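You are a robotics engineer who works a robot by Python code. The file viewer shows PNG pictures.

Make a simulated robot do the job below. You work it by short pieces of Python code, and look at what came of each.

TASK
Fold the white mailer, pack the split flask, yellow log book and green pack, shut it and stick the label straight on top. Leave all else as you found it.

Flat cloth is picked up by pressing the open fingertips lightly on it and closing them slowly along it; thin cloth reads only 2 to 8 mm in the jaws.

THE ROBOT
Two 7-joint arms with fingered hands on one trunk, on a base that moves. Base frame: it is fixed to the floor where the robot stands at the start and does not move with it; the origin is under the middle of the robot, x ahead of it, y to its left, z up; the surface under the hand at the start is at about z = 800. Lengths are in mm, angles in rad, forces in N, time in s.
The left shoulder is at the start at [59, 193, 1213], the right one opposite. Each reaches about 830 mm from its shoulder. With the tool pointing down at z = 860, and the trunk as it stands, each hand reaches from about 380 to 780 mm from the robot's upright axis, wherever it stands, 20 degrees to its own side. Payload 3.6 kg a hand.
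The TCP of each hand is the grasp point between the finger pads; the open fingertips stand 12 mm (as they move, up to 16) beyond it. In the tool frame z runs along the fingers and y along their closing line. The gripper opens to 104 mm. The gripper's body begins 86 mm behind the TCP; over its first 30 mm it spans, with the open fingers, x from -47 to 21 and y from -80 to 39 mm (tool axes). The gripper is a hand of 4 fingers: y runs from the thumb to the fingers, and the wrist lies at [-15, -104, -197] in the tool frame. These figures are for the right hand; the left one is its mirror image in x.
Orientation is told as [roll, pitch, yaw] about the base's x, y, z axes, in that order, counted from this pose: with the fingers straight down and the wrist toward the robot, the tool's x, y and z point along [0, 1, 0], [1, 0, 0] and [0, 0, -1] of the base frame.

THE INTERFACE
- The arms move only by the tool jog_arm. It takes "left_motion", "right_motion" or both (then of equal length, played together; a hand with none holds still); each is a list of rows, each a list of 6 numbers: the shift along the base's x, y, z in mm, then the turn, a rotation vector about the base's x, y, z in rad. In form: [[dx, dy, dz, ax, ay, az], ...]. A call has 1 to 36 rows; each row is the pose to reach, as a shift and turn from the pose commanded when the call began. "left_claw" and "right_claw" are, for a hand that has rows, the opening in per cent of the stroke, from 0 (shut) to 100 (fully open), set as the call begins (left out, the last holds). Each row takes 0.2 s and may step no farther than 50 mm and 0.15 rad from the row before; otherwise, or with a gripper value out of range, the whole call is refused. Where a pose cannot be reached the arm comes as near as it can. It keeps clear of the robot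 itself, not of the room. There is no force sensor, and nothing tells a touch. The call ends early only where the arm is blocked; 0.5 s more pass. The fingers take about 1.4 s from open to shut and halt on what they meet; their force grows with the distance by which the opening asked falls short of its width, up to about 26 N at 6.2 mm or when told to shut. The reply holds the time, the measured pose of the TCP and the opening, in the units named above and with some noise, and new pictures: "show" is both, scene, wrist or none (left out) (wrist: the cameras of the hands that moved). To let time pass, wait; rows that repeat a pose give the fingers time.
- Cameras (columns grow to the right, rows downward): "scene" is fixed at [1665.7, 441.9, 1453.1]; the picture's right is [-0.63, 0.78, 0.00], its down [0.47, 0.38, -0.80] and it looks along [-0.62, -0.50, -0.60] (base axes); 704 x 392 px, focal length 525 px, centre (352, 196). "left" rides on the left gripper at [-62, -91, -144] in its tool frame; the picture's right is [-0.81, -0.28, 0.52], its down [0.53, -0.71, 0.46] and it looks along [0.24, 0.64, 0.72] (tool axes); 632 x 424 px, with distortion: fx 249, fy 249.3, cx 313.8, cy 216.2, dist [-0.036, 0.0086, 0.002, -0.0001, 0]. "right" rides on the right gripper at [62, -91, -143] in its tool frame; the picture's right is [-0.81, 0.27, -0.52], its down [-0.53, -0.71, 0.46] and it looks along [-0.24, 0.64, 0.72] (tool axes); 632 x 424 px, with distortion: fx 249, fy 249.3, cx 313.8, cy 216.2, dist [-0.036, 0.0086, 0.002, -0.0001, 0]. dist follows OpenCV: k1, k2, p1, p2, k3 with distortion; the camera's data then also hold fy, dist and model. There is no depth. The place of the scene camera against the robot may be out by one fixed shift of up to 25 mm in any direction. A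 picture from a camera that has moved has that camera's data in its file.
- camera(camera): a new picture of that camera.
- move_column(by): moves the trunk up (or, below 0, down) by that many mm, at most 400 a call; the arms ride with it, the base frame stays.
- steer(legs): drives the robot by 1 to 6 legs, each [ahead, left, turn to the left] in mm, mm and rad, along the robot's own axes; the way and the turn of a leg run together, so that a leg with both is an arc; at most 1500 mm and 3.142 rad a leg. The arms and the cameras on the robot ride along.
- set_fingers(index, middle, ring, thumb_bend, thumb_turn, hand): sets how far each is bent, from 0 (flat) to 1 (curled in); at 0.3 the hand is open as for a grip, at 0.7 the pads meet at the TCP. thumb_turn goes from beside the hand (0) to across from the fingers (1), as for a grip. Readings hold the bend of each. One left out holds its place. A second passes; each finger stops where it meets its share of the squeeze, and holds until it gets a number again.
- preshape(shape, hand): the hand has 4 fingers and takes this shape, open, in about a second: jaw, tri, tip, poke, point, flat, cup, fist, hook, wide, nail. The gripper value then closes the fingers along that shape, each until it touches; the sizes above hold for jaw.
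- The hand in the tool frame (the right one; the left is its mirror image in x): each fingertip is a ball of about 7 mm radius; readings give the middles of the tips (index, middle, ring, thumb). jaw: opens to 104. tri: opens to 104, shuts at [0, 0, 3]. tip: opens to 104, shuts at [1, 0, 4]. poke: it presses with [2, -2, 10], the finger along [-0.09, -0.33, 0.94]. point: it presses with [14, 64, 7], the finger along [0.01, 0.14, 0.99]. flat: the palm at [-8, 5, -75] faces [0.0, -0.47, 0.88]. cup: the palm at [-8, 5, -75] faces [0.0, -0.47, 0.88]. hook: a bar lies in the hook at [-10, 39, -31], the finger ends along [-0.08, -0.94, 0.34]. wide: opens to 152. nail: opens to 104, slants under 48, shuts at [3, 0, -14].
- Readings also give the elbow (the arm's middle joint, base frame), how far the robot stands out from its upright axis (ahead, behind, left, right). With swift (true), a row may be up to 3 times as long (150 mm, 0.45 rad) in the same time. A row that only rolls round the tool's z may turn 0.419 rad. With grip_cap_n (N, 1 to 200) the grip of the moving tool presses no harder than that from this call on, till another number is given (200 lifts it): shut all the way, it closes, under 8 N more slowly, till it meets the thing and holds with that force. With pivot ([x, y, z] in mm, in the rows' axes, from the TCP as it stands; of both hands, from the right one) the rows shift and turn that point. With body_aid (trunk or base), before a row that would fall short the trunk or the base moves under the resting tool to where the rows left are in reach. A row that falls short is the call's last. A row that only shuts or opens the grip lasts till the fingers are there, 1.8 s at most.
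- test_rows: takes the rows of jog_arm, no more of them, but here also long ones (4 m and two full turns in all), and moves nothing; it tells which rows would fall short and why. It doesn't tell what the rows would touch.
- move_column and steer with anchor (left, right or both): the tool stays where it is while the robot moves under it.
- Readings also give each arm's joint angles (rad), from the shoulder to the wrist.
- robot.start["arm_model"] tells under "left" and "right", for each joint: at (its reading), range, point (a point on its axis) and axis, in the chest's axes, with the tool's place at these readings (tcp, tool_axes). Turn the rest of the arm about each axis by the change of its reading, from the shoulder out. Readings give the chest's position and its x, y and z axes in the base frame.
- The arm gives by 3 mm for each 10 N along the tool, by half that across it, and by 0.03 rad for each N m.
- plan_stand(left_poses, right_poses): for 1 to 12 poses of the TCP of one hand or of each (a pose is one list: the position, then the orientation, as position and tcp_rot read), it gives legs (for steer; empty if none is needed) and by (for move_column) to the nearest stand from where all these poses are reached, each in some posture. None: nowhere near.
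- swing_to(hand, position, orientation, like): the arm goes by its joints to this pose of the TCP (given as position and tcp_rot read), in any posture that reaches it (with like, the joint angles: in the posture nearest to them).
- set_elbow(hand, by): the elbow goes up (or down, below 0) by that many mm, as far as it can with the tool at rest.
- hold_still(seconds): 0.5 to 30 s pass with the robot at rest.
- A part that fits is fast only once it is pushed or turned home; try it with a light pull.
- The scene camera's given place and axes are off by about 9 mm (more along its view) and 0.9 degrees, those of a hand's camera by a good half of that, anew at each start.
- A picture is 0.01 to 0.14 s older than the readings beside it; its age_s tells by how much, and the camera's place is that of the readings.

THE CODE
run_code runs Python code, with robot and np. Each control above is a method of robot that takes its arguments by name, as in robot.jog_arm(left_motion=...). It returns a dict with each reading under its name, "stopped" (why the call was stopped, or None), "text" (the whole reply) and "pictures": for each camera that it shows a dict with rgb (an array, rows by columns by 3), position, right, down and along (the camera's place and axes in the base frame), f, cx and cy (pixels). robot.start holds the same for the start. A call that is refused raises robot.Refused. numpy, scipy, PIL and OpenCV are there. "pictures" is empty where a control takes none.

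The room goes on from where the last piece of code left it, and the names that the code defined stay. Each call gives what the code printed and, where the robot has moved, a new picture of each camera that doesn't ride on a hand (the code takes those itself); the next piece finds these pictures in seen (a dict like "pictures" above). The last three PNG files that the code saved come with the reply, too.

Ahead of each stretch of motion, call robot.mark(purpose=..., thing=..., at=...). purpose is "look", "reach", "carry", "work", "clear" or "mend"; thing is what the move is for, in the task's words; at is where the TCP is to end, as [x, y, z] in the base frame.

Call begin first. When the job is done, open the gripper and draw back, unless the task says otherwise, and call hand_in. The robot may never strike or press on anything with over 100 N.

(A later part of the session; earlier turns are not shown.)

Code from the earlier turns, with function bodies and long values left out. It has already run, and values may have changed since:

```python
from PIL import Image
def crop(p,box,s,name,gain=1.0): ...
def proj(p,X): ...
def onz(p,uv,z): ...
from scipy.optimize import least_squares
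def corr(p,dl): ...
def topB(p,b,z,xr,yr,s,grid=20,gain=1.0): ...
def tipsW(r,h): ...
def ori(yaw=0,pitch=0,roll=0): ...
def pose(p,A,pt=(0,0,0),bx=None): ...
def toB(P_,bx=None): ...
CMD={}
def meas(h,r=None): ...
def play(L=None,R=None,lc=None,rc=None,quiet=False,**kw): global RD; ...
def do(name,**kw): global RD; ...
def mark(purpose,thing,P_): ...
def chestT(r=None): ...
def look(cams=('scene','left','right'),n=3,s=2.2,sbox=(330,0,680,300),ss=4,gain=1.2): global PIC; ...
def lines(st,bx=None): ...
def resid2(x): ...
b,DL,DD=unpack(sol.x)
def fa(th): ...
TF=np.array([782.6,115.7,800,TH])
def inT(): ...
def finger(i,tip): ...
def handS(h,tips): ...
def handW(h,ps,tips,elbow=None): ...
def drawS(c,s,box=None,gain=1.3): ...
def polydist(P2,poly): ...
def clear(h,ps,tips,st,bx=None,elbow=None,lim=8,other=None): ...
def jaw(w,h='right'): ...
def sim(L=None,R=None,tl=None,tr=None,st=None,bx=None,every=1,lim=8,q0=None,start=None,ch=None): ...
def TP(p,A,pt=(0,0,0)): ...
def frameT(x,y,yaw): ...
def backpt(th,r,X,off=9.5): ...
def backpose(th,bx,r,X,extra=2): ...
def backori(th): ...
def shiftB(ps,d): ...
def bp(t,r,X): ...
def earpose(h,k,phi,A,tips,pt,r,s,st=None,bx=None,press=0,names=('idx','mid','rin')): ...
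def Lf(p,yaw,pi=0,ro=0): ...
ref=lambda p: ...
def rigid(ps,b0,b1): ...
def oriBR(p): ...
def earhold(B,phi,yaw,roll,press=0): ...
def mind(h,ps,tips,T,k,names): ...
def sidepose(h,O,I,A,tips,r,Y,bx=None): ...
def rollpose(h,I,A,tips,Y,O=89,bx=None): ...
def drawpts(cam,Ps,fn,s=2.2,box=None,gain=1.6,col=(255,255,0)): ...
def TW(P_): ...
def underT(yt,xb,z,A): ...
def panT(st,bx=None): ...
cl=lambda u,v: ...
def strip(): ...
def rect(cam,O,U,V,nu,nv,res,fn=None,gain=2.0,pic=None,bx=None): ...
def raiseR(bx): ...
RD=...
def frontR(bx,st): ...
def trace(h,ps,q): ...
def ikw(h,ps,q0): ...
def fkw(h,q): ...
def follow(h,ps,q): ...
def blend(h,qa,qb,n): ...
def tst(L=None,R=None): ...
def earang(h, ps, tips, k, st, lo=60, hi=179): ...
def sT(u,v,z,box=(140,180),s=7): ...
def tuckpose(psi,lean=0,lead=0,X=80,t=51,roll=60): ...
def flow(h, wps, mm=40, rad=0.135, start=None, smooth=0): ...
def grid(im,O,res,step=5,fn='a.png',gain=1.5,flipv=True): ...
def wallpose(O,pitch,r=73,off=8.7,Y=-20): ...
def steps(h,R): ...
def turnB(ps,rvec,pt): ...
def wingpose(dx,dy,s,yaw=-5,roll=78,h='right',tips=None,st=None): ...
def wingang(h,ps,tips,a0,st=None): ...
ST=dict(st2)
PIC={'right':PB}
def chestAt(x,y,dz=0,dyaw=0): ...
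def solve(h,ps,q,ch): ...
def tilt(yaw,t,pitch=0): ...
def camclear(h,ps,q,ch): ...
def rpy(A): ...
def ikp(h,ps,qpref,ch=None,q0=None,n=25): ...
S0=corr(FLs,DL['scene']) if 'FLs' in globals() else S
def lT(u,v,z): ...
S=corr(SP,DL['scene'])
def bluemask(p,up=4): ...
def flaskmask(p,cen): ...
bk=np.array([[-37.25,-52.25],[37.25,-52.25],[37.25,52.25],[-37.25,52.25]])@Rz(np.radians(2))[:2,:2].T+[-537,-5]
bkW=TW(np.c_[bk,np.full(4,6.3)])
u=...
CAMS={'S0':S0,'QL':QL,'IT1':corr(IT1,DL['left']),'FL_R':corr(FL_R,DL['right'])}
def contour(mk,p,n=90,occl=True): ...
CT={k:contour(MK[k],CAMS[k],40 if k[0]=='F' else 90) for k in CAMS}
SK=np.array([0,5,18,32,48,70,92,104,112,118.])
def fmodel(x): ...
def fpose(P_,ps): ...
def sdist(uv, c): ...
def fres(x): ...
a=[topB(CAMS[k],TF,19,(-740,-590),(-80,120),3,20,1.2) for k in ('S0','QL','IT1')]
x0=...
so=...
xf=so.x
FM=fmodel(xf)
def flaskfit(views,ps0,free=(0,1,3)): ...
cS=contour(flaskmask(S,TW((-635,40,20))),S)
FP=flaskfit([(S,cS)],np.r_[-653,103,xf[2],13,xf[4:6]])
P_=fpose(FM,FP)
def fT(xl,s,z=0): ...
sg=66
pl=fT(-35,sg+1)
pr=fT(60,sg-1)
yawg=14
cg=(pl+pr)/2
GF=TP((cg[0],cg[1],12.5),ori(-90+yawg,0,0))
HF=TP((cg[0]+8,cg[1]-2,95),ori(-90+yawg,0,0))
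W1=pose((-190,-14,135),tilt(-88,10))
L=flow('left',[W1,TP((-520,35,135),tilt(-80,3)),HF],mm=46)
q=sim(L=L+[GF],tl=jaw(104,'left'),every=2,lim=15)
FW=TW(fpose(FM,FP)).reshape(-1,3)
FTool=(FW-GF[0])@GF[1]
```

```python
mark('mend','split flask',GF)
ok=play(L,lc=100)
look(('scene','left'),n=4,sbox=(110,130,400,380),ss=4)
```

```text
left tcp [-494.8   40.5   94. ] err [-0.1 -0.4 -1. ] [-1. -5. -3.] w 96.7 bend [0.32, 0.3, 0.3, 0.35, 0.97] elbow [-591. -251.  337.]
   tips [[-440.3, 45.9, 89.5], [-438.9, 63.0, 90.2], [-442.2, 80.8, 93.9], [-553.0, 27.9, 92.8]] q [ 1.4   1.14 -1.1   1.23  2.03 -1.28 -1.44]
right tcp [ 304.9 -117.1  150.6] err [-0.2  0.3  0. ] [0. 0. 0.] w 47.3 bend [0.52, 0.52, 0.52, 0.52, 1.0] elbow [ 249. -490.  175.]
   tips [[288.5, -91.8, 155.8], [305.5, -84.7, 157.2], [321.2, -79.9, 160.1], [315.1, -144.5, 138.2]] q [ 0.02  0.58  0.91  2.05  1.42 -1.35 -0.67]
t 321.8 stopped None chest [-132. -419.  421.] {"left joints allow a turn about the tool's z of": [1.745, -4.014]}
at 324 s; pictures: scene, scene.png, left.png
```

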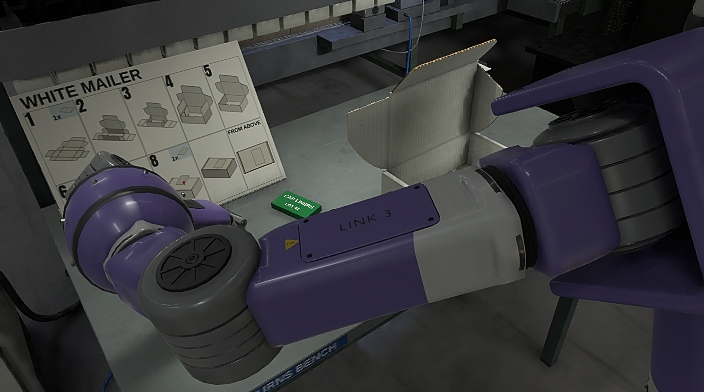

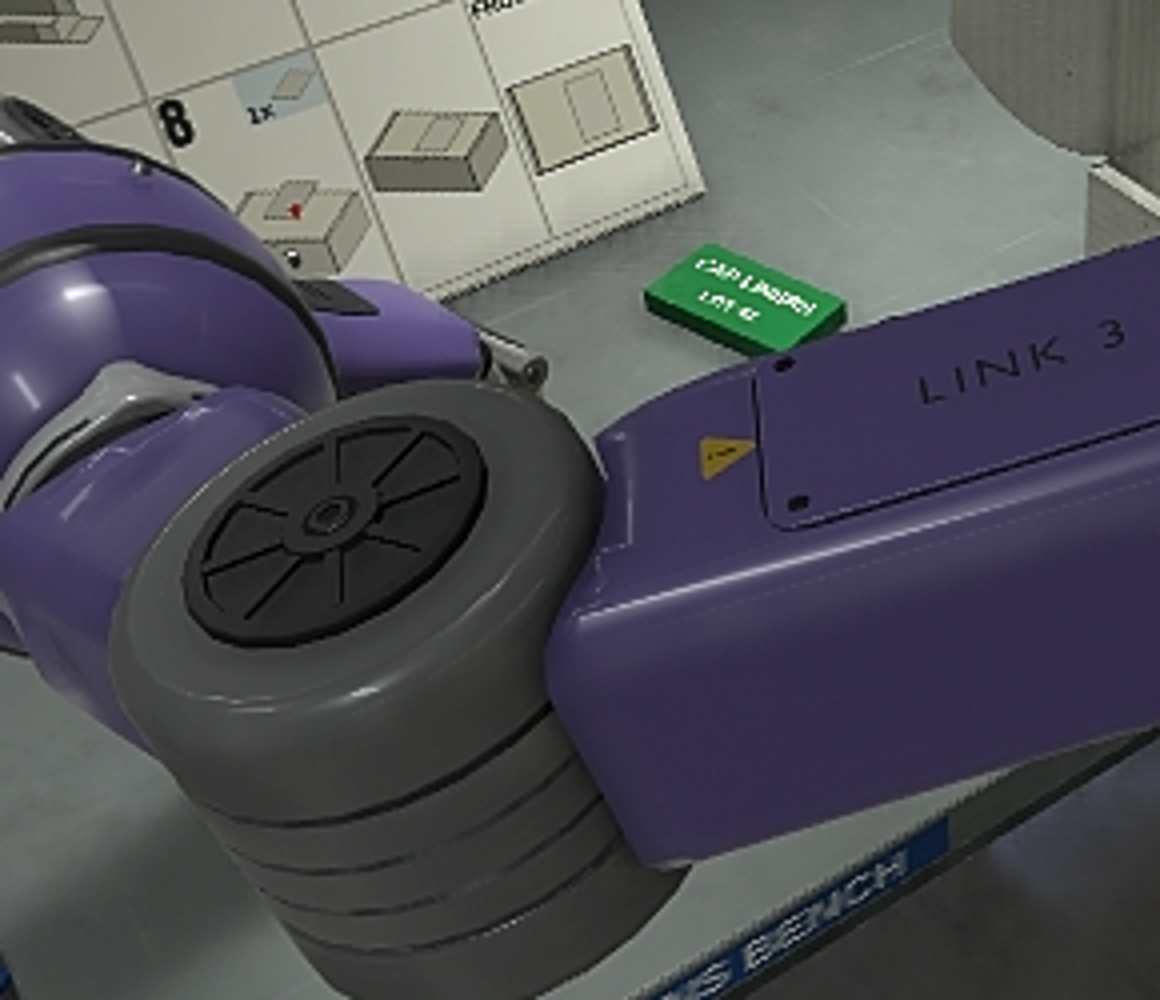

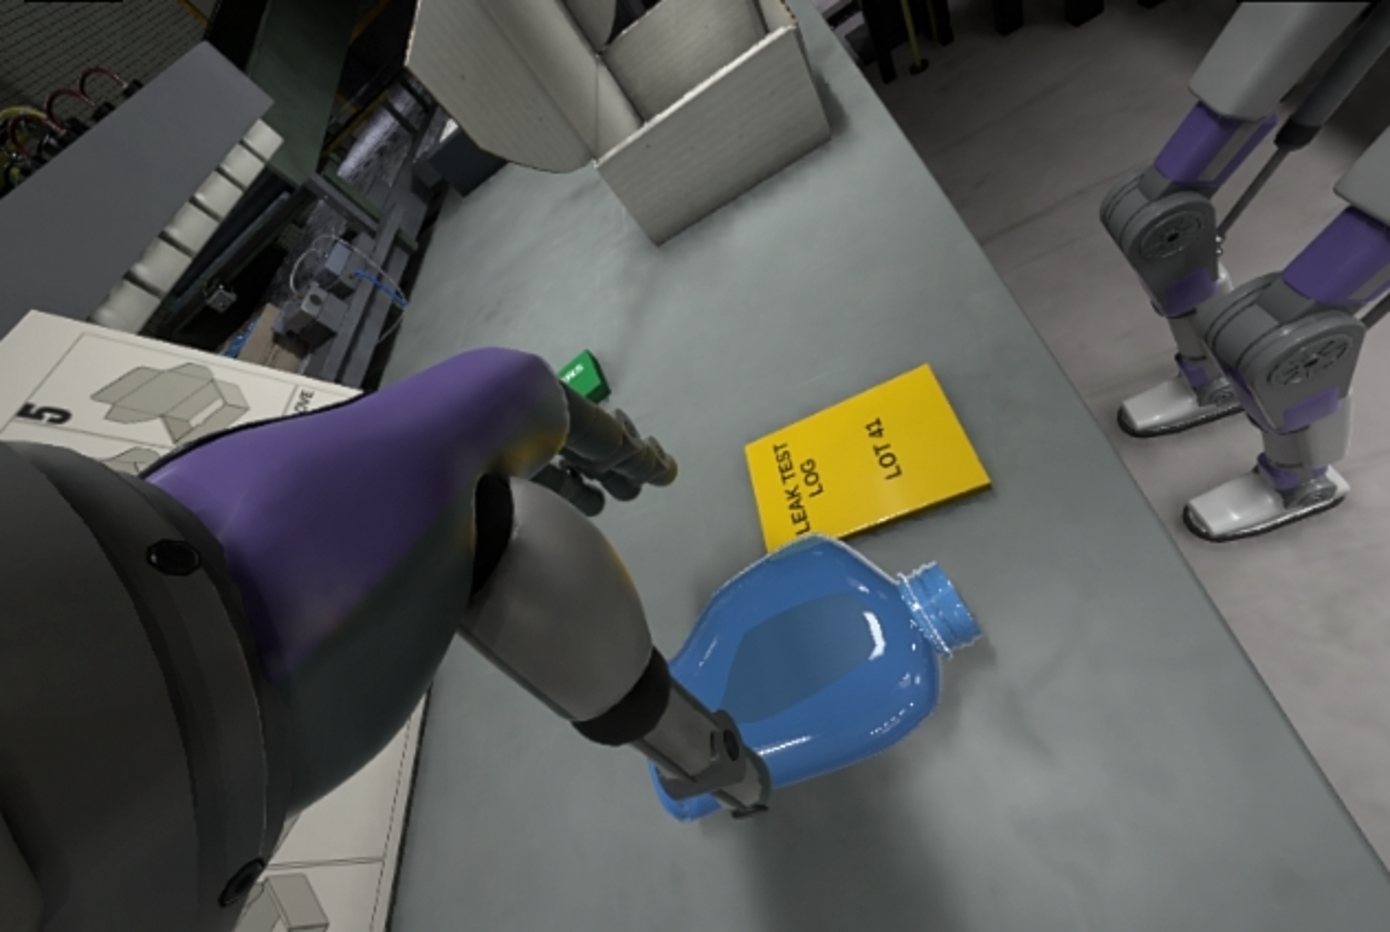

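```python
PH=corr(PIC['left'],DL['left'])
mk=flaskmask(PH,TW((-630,20,20))); c=contour(mk,PH,120)
c=c[~((c[:,0]*2.2<790)&(c[:,1]*2.2>655))]
f1=flaskfit([(PH,c)],FP); f2=flaskfit([(PH,c),(S,cS)],FP,(0,1,2,3,4,5))
P_=TW(fpose(FM,f1))
drawpts('left',[P_[::2,0],P_[::2,14],bkW,tipsW(RD,'left'),jaw(94,'left')@GF[1].T+GF[0]],'a.png',s=5,box=(230,150,480,400),gain=1.3,col=(255,0,0))
print([toB(onz(PH,np.array(uv)/2.2,806.3),TF).round(1).tolist() for uv in ((747,445),(928,364),(991,483),(767,551))])
```

```text
[-651.3  107.6   18.3   12.9   -0.1    6.9] 0.64
[-652.8  107.5   19.1   13.5    0.5    5.5] 0.72
[[-500.5, 46.7, 6.3], [-497.5, -56.7, 6.3], [-571.4, -59.3, 6.3], [-568.2, 46.2, 6.3]]
at 324 s; pictures: a.png
```

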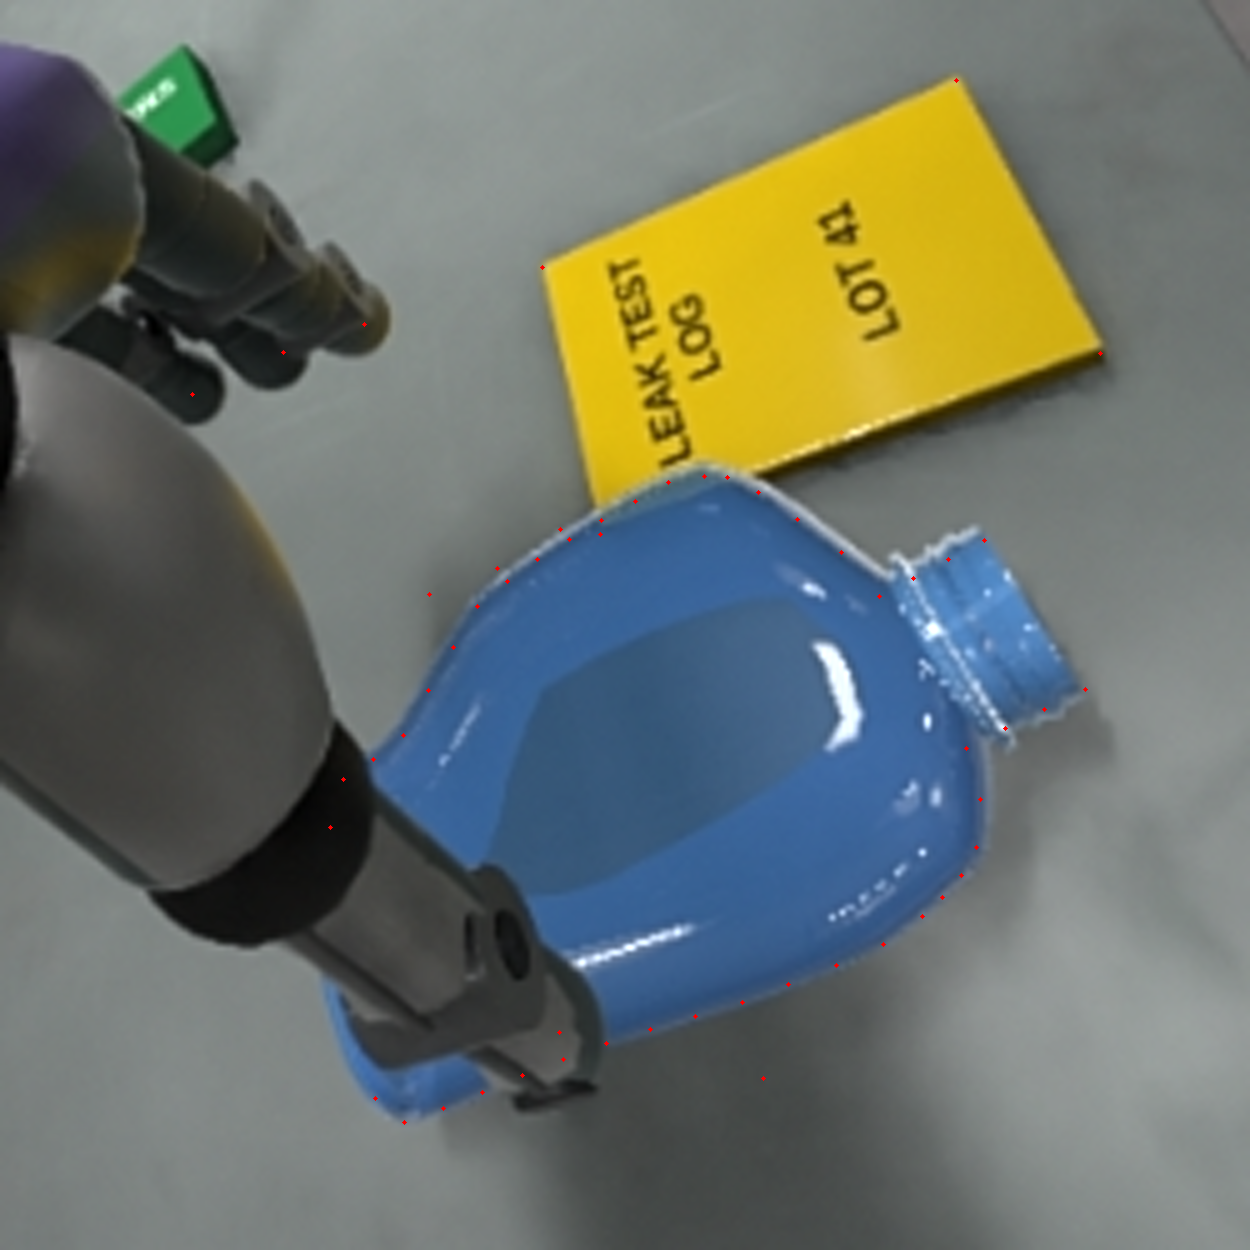

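```python
FP=f1.copy(); FP[0]+=0.3
sg=64.5
pl=fT(-35,sg+1); pr=fT(60,sg-1); cg=(pl+pr)/2
GF=TP((cg[0],cg[1],13),ori(-90+yawg,0,0))
print(cg.round(1),toB(jaw(94,'left')@GF[1].T+GF[0],TF).round(1).tolist())
mark('mend','split flask',GF)
do('preshape',shape='wide',hand='left')
L=flow('left',[shiftB(GF,(0,0,40))+(40,),GF+(16,)])
print(tst(L))
ok=play(L,lc=80,grip_cap_n=15)
print(toB(tipsW(RD,'left'),TF).round(1).tolist(),RD['left_fingertips'])
look(('left',),n=3)
```

```text
[-624.5   47.5   16.9] [[-570.7, 54.7, 8.3], [-574.8, 71.2, 8.3], [-577.7, 87.0, 12.3], [-677.9, 34.2, 9.3]]
left tcp [-494.4   39.9   94.3] err [ 0.3 -1.  -0.7] [-0. -0. -4.] w 148.4 bend [0.15, 0.17, 0.16, 0.0, 1.0] elbow [-591. -251.  337.]
   tips [[-414.1, 50.8, 106.3], [-416.7, 67.5, 106.5], [-422.3, 83.0, 107.8], [-575.2, 21.5, 107.7]] q [ 1.4   1.14 -1.1   1.24  2.02 -1.28 -1.43]
right tcp [ 305.2 -117.4  150.5] err [ 0.1  0.  -0.1] [0. 0. 0.] w 47.3 bend [0.52, 0.52, 0.52, 0.52, 1.0] elbow [ 249. -490.  175.]
   tips [[288.7, -92.1, 155.7], [305.7, -84.9, 157.1], [321.5, -80.2, 160.0], [315.4, -144.7, 138.1]] q [ 0.02  0.58  0.91  2.05  1.42 -1.35 -0.67]
t 325.4 stopped None chest [-132. -419.  421.] {}
every row is in reach
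left tcp [-500.9   44.5   11.6] err [-0.3  0.9 -1.4] [ 0. -2. -4.] w 123.7 bend [0.27, 0.26, 0.24, 0.02, 1.0] elbow [-570. -234.  305.]
   tips [[-435.1, 52.9, 13.7], [-436.5, 70.0, 13.3], [-439.8, 85.1, 16.5], [-565.3, 30.3, 13.1]] q [ 1.32  1.02 -1.15  1.    2.06 -1.21 -1.62]
right tcp [ 305.2 -117.3  150.6] err [0.1 0.1 0. ] [0. 0. 0.] w 47.3 bend [0.52, 0.52, 0.52, 0.52, 1.0] elbow [ 249. -490.  177.]
   tips [[288.7, -92.0, 155.8], [305.7, -84.8, 157.2], [321.4, -80.1, 160.1], [315.3, -144.6, 138.2]] q [ 0.02  0.58  0.91  2.05  1.43 -1.35 -0.67]
t 326.7 stopped None chest [-133. -418.  421.] {"left joints allow a turn about the tool's z of": [0.698, -0.873]}
[[-559.4, 58.8, 13.7], [-561.3, 75.8, 13.3], [-565.1, 90.8, 16.5], [-688.9, 32.2, 13.1]] [[-5.5, 66.1, -2.0], [11.5, 68.3, -1.6], [27.0, 68.2, -4.8], [-0.5, -66.0, -1.6]]
at 327 s; pictures: scene, left.png
```

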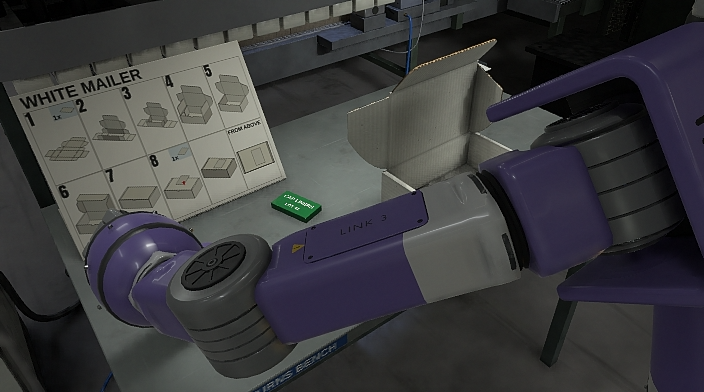

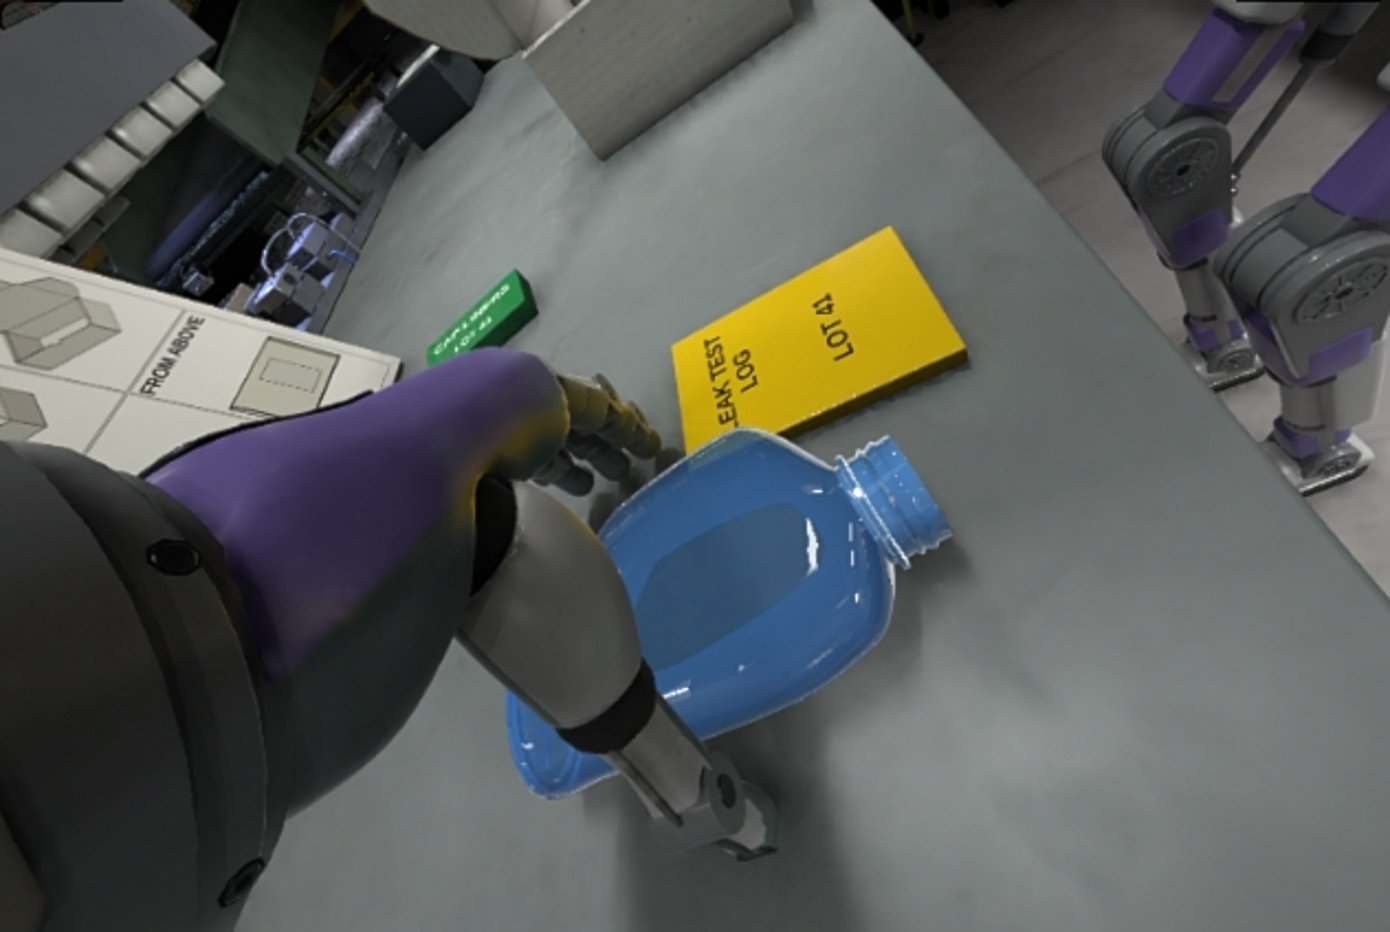

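```python
ok=play([CMD['left']],lc=0,grip_cap_n=15)
print(toB(tipsW(RD,'left'),TF).round(1).tolist(),RD['left_fingertips'])
look(('left',),n=3)
```

```text
left tcp [-501.2   45.4   11.7] err [-0.6  1.8 -1.3] [ 0.  0. -4.] w 95.9 bend [0.33, 0.39, 0.41, 0.33, 0.97] elbow [-570. -234.  305.]
   tips [[-445.8, 51.0, 7.0], [-458.4, 65.7, 8.4], [-462.5, 81.9, 12.0], [-559.9, 33.6, 10.5]] q [ 1.32  1.02 -1.15  1.01  2.06 -1.21 -1.62]
right tcp [ 305.2 -117.4  150.5] err [ 0.1  0.  -0.1] [0. 0. 0.] w 47.3 bend [0.52, 0.52, 0.52, 0.52, 1.0] elbow [ 249. -490.  177.]
   tips [[288.7, -92.1, 155.7], [305.7, -84.9, 157.1], [321.5, -80.2, 160.0], [315.4, -144.7, 138.1]] q [ 0.02  0.58  0.91  2.05  1.43 -1.35 -0.67]
t 328.2 stopped None chest [-133. -418.  421.] {"left joints allow a turn about the tool's z of": [0.698, -0.873]}
[[-570.0, 56.6, 7.0], [-583.0, 70.9, 8.4], [-587.7, 86.9, 12.0], [-683.5, 35.7, 10.5]] [[-6.0, 55.3, 4.7], [11.0, 46.1, 3.3], [27.7, 45.4, -0.3], [0.7, -59.9, 1.2]]
at 328 s; pictures: scene, left.png
```

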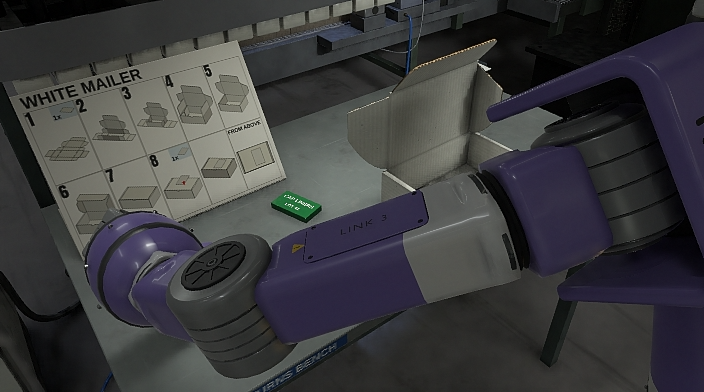

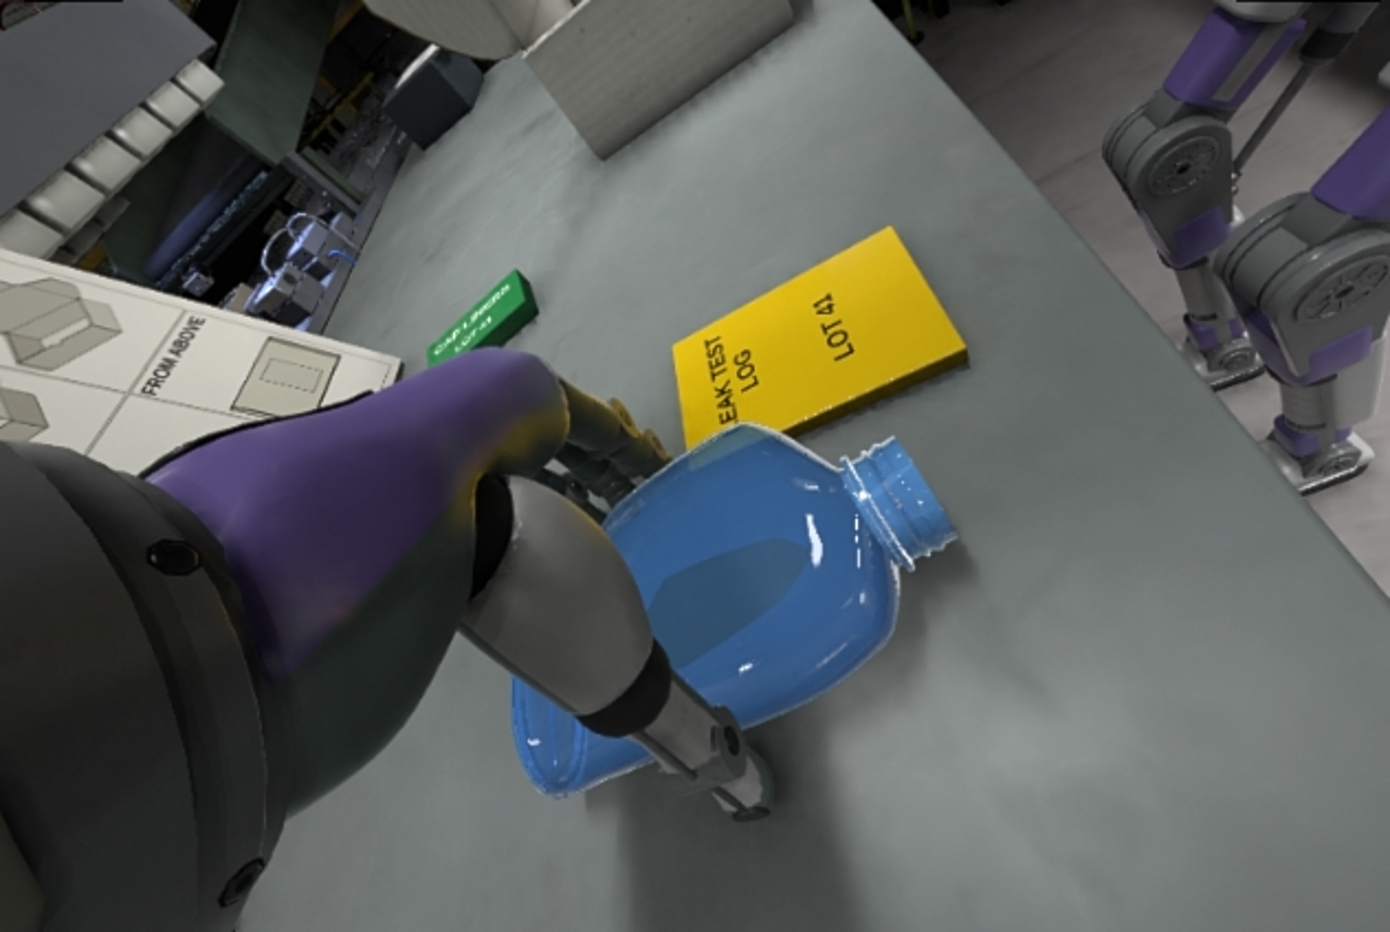

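```python
RD=robot.camera(camera='left'); print(RD['time'],RD['left_gripper_width'],RD['left_bend'],RD['left_fingertips'],toB(tipsW(RD,'left'),TF).round(1).tolist())
look(('left',),n=5)
PH=corr(PIC['left'],DL['left'])
mk=flaskmask(PH,TW((-630,20,20))); c=contour(mk,PH,160)
u=c*2.2; c=c[~(((u[:,0]<760)&(u[:,0]>600)&(u[:,1]>640))|((u[:,0]<680)&(u[:,1]>515)&(u[:,1]<=735)))]
f3=flaskfit([(PH,c)],FP,(0,1,3,5))
P_=TW(fpose(FM,f3))
drawpts('left',[P_[::2,0],P_[::2,14],bkW,tipsW(RD,'left')],'a.png',s=5.5,box=(220,160,450,390),gain=1.6,col=(255,0,0))
```

```text
Traceback (most recent call last):
  File "code249", line 1, in <module>
    RD=robot.camera(camera='left'); print(RD['time'],RD['left_gripper_width'],RD['left_bend'],RD['left_fingertips'],toB(tipsW(RD,'left'),TF).round(1).tolist())
                                          ~~^^^^^^^^
KeyError: 'time'
at 328 s; pictures: none, as the robot has not moved
```

```python
do('hold_still',seconds=0.5); print(RD['left_fingertips'],toB(tipsW(RD,'left'),TF).round(1).tolist())
look(('left',),n=5)
PH=corr(PIC['left'],DL['left'])
mk=flaskmask(PH,TW((-630,20,20))); c=contour(mk,PH,160)
u=c*2.2; c=c[~(((u[:,0]<760)&(u[:,0]>600)&(u[:,1]>640))|((u[:,0]<680)&(u[:,1]>515)&(u[:,1]<=735)))]
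f3=flaskfit([(PH,c)],FP,(0,1,3,5))
P_=TW(fpose(FM,f3))
drawpts('left',[P_[::2,0],P_[::2,14],bkW,tipsW(RD,'left')],'a.png',s=5.5,box=(220,160,450,390),gain=1.6,col=(255,0,0))
```

```text
left tcp [-501.5   45.2   12.9] err [-0.9  1.6 -0.1] [ 1.  0. -4.] w 89.9 bend [0.35, 0.42, 0.42, 0.21, 0.98] elbow [-571. -233.  306.]
   tips [[-449.7, 49.9, 8.5], [-460.9, 64.8, 9.4], [-463.4, 80.0, 12.3], [-555.1, 34.6, 10.3]] q [ 1.32  1.02 -1.15  1.01  2.05 -1.21 -1.62]
right tcp [ 305.2 -117.5  150.6] err [ 0.1 -0.1  0. ] [0. 0. 0.] w 47.3 bend [0.52, 0.52, 0.52, 0.52, 1.0] elbow [ 249. -490.  177.]
   tips [[288.8, -92.2, 155.8], [305.7, -85.0, 157.2], [321.5, -80.3, 160.1], [315.4, -144.8, 138.2]] q [ 0.02  0.58  0.91  2.05  1.43 -1.35 -0.67]
t 328.7 stopped None chest [-133. -419.  421.] {}
[[-6.2, 51.6, 4.4], [10.7, 43.7, 3.5], [26.1, 44.5, 0.6], [0.8, -54.7, 2.6]] [[-573.9, 55.3, 8.5], [-585.6, 69.9, 9.4], [-588.4, 85.0, 12.3], [-678.8, 36.8, 10.3]]
[-642.   102.2   18.3    8.7   -0.1  -15. ] 2.86
at 329 s; pictures: scene, left.png, a.png
```

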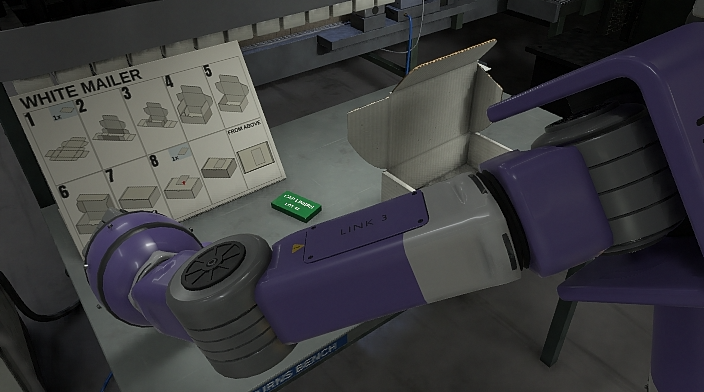

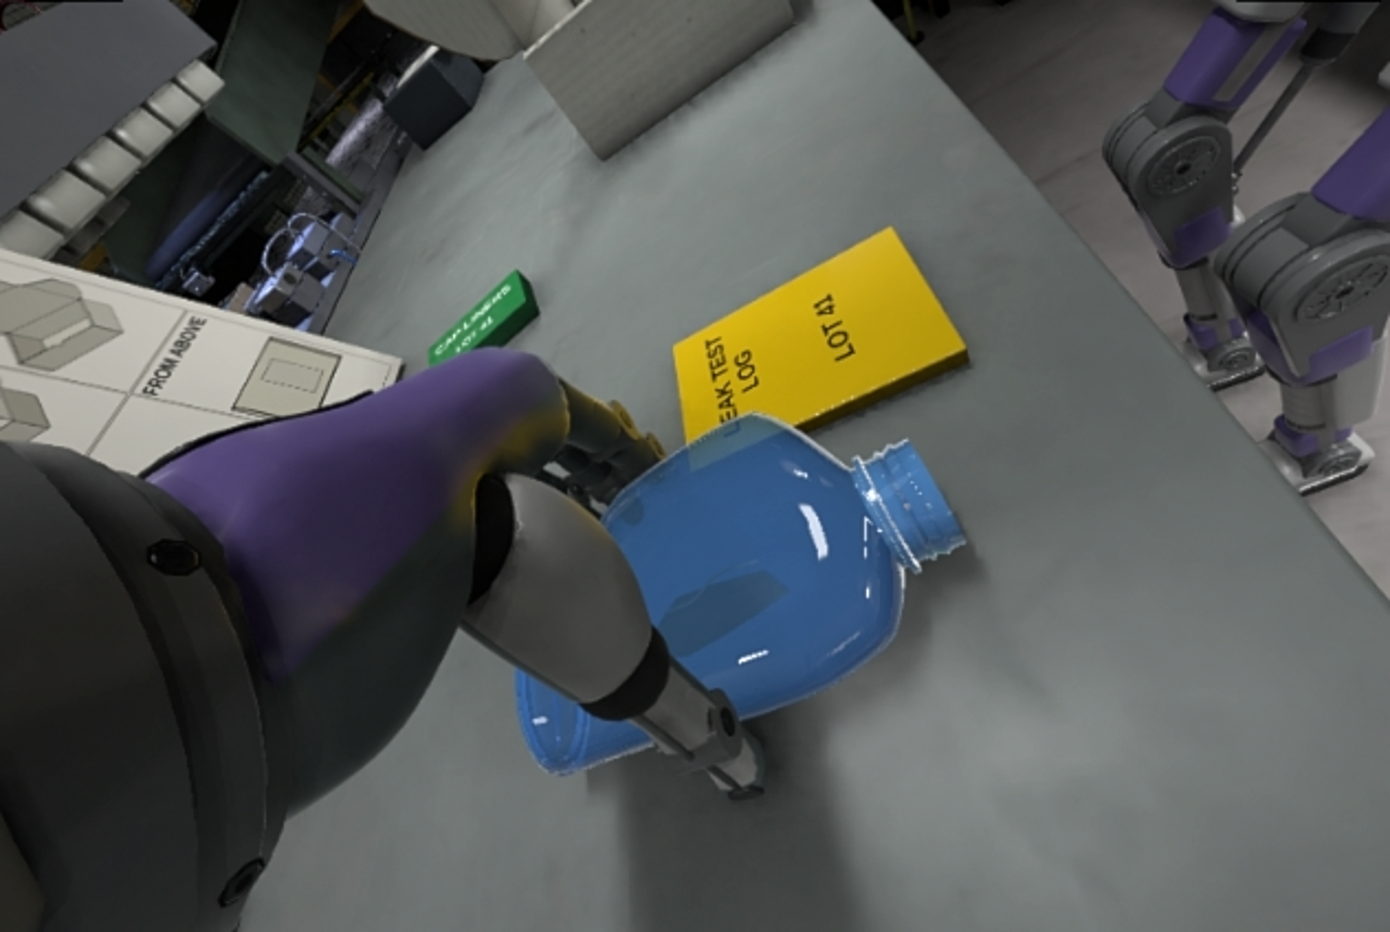

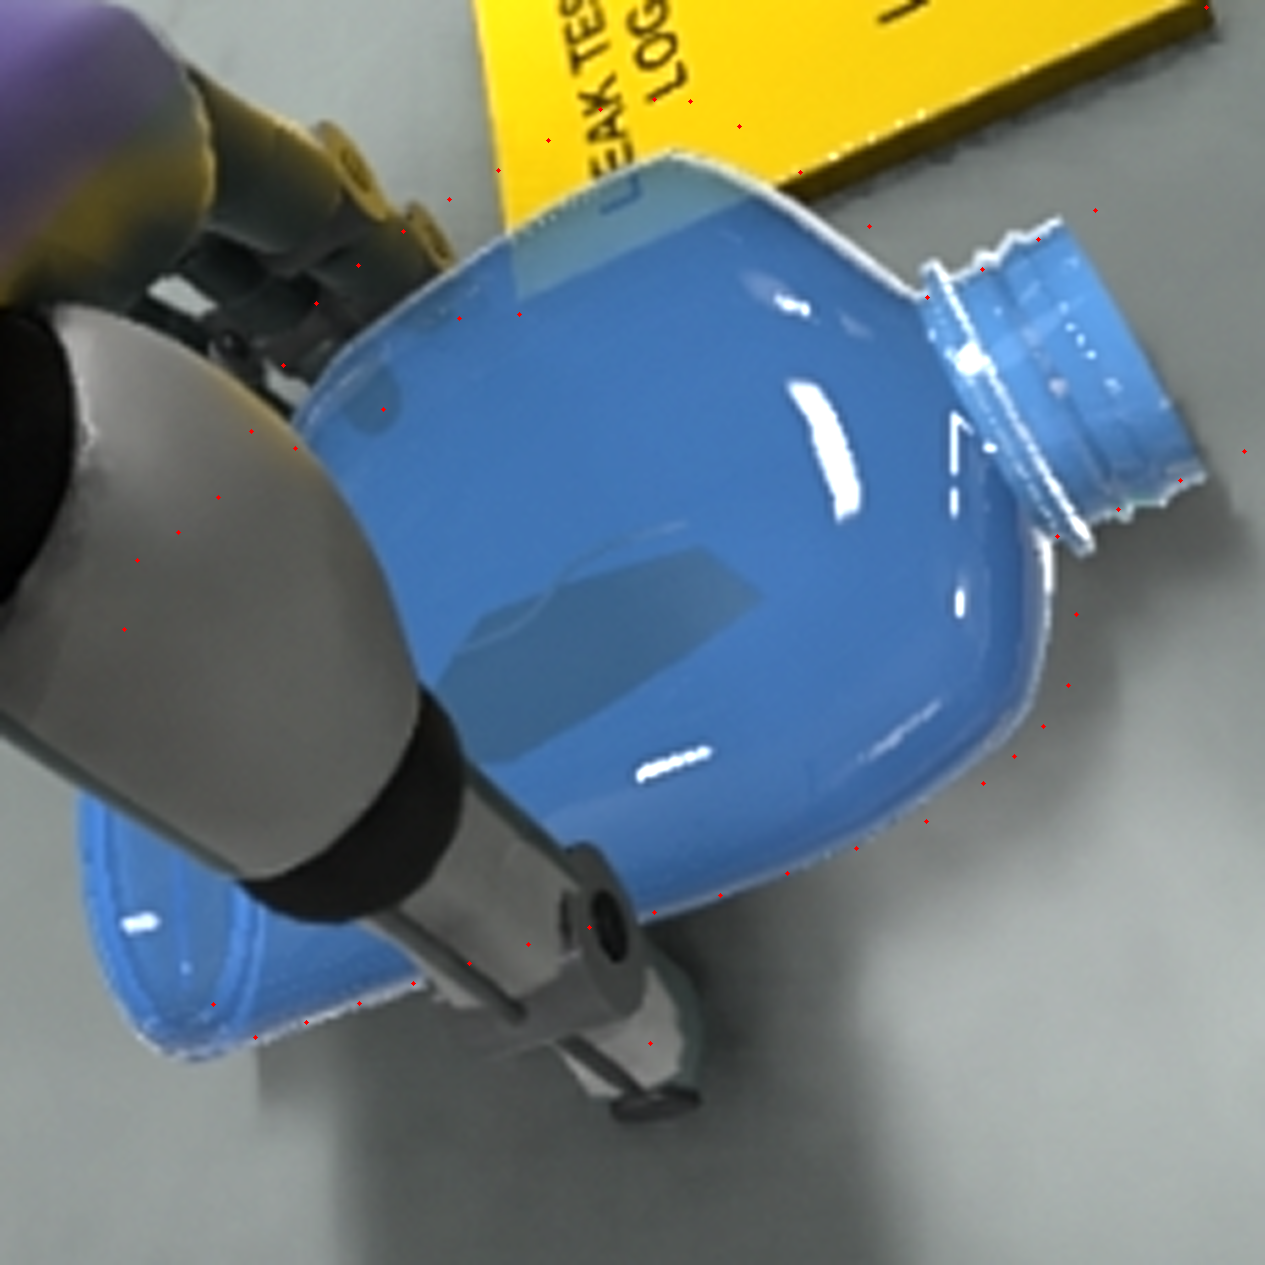

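```python
c=np.array([(310,410),(345,355),(400,310),(450,273),(510,235),(600,185),(670,153),(720,163),(780,193),(850,245),(900,285),(1055,222),(1130,340),(1200,470),(1052,580),(1045,660),(1010,735),(940,795),(850,845),(760,885),(645,918),(420,988),(300,1027),(200,1060),(140,1030),(95,940),(80,830)])/5.5+[220,160]
f3=flaskfit([(PH,c)],np.r_[FP[:5],0],(0,1,3,5)); f4=flaskfit([(PH,c)],f3,(0,1,2,3,4,5))
for f in (f3,f4):
    P_=fpose(FM,f); Tl=(TW(P_)-meas('left')[0])@meas('left')[1]
    for i in (12,14,16,18,20): print(i,'L',Tl[i,14].round(0),'R',Tl[i,0].round(0))
    print(P_[...,2].min())
```

```text
[-643.8  105.    18.3    9.3   -0.1    0.1] 0.97
[-643.8  104.8   18.5    8.8   -1.3    1.1] 0.9
12 L [ 15. -41.  -6.] R [ 8. 48. -5.]
14 L [  7. -42.  -6.] R [-0. 50. -5.]
16 L [ -2. -44.  -6.] R [-9. 50. -5.]
18 L [-10. -45.  -6.] R [-17.  50.  -5.]
20 L [-18. -47.  -6.] R [-25.  49.  -5.]
0.14917808851452818
12 L [ 15. -41.  -7.] R [ 7. 48. -6.]
14 L [  7. -43.  -8.] R [-1. 49. -6.]
16 L [ -1. -45.  -8.] R [-10.  49.  -6.]
18 L [ -9. -46.  -8.] R [-18.  49.  -6.]
20 L [-18. -47.  -8.] R [-26.  48.  -6.]
1.557902204252926
at 329 s; pictures: none, as the robot has not moved
```

```python
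L=flow('left',[shiftB(GF,(0,0,10))+(5,),shiftB(GF,(0,0,26))+(8,)])
mark('carry','split flask',pose((-47,3,15),ori(-88,0,0)))
ok=play(L)
print(RD['left_fingertips'])
look(('left',),n=3)
```

```text
left tcp [-500.6   43.2   39.1] err [-0.  -0.3  0.1] [ 0.  0. -4.] w 85.7 bend [0.38, 0.44, 0.44, 0.32, 0.98] elbow [-579. -241.  316.]
   tips [[-450.7, 45.9, 34.6], [-463.2, 62.6, 35.5], [-465.3, 77.9, 39.1], [-552.1, 32.1, 34.8]] q [ 1.34  1.07 -1.13  1.09  2.04 -1.23 -1.56]
right tcp [ 305.1 -117.4  150.5] err [ 0.   0.  -0.1] [0. 0. 0.] w 47.3 bend [0.52, 0.52, 0.52, 0.52, 1.0] elbow [ 249. -490.  177.]
   tips [[288.6, -92.1, 155.7], [305.6, -85.0, 157.1], [321.4, -80.2, 160.0], [315.3, -144.8, 138.1]] q [ 0.02  0.58  0.91  2.05  1.43 -1.35 -0.67]
t 330.0 stopped None chest [-133. -418.  421.] {"left joints allow a turn about the tool's z of": [1.571, -0.873]}
[[-7.8, 49.4, 4.5], [11.2, 40.6, 3.6], [26.6, 41.8, 0.0], [-0.2, -52.7, 4.3]]
at 330 s; pictures: scene, left.png
```

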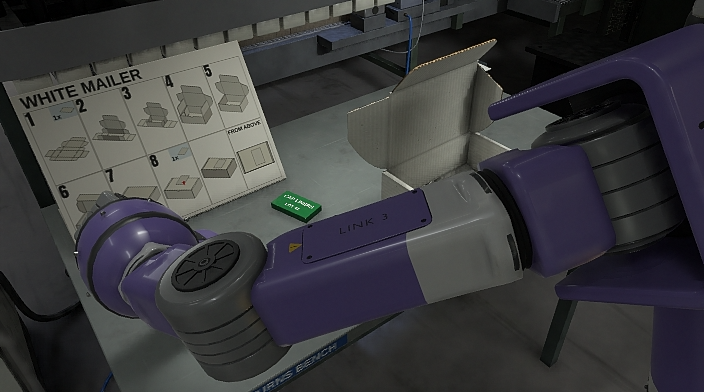

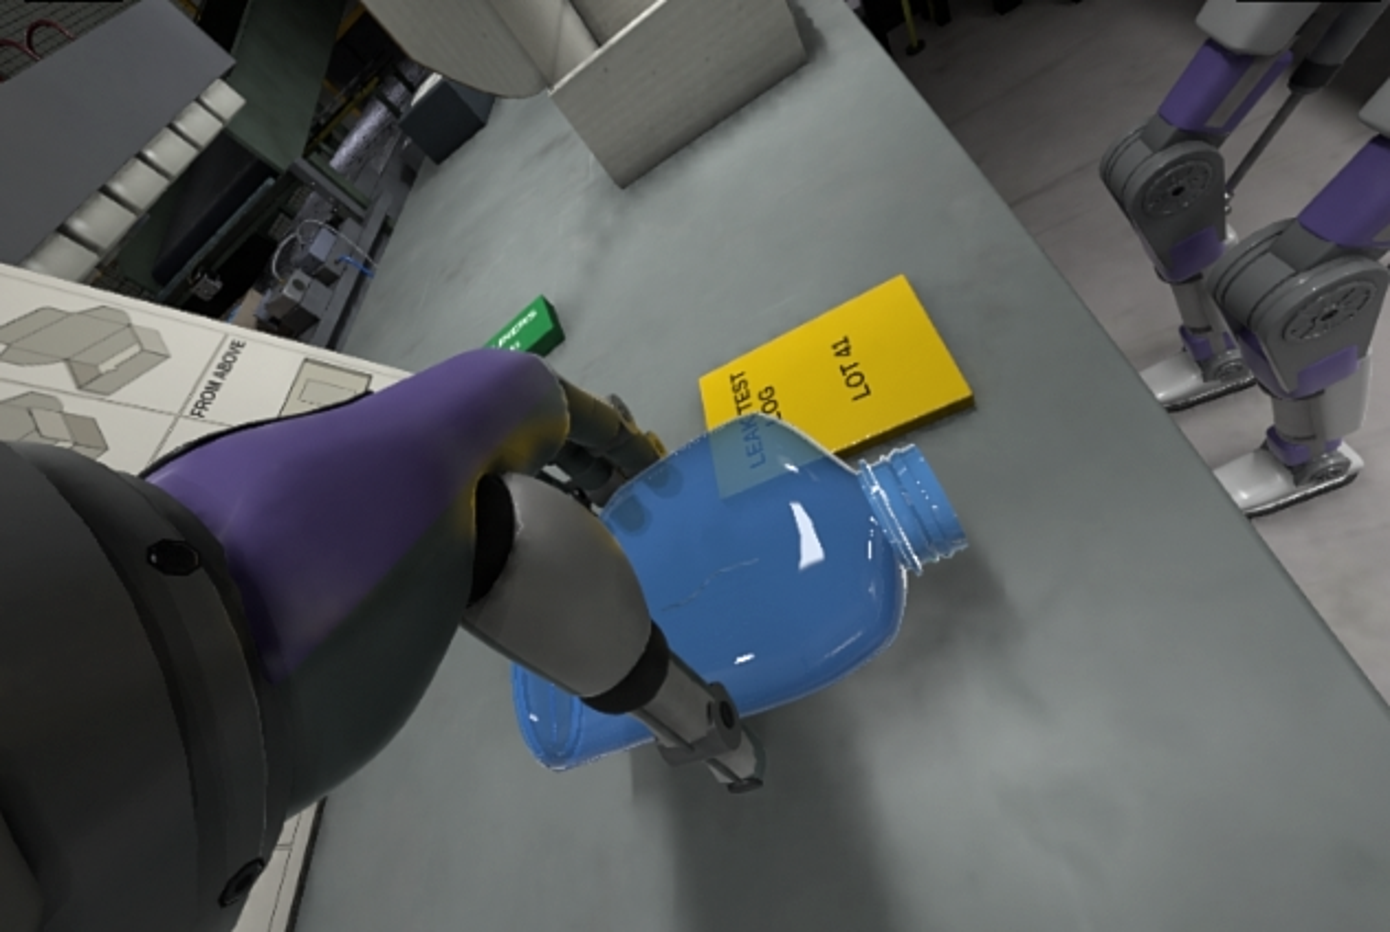

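```python
look(('left',),n=5)
PH=corr(PIC['left'],DL['left'])
crop(PIC['left'],(220,160,450,390),5.5,'a.png',1.6)
```

```text
at 330 s; pictures: left.png, a.png
```

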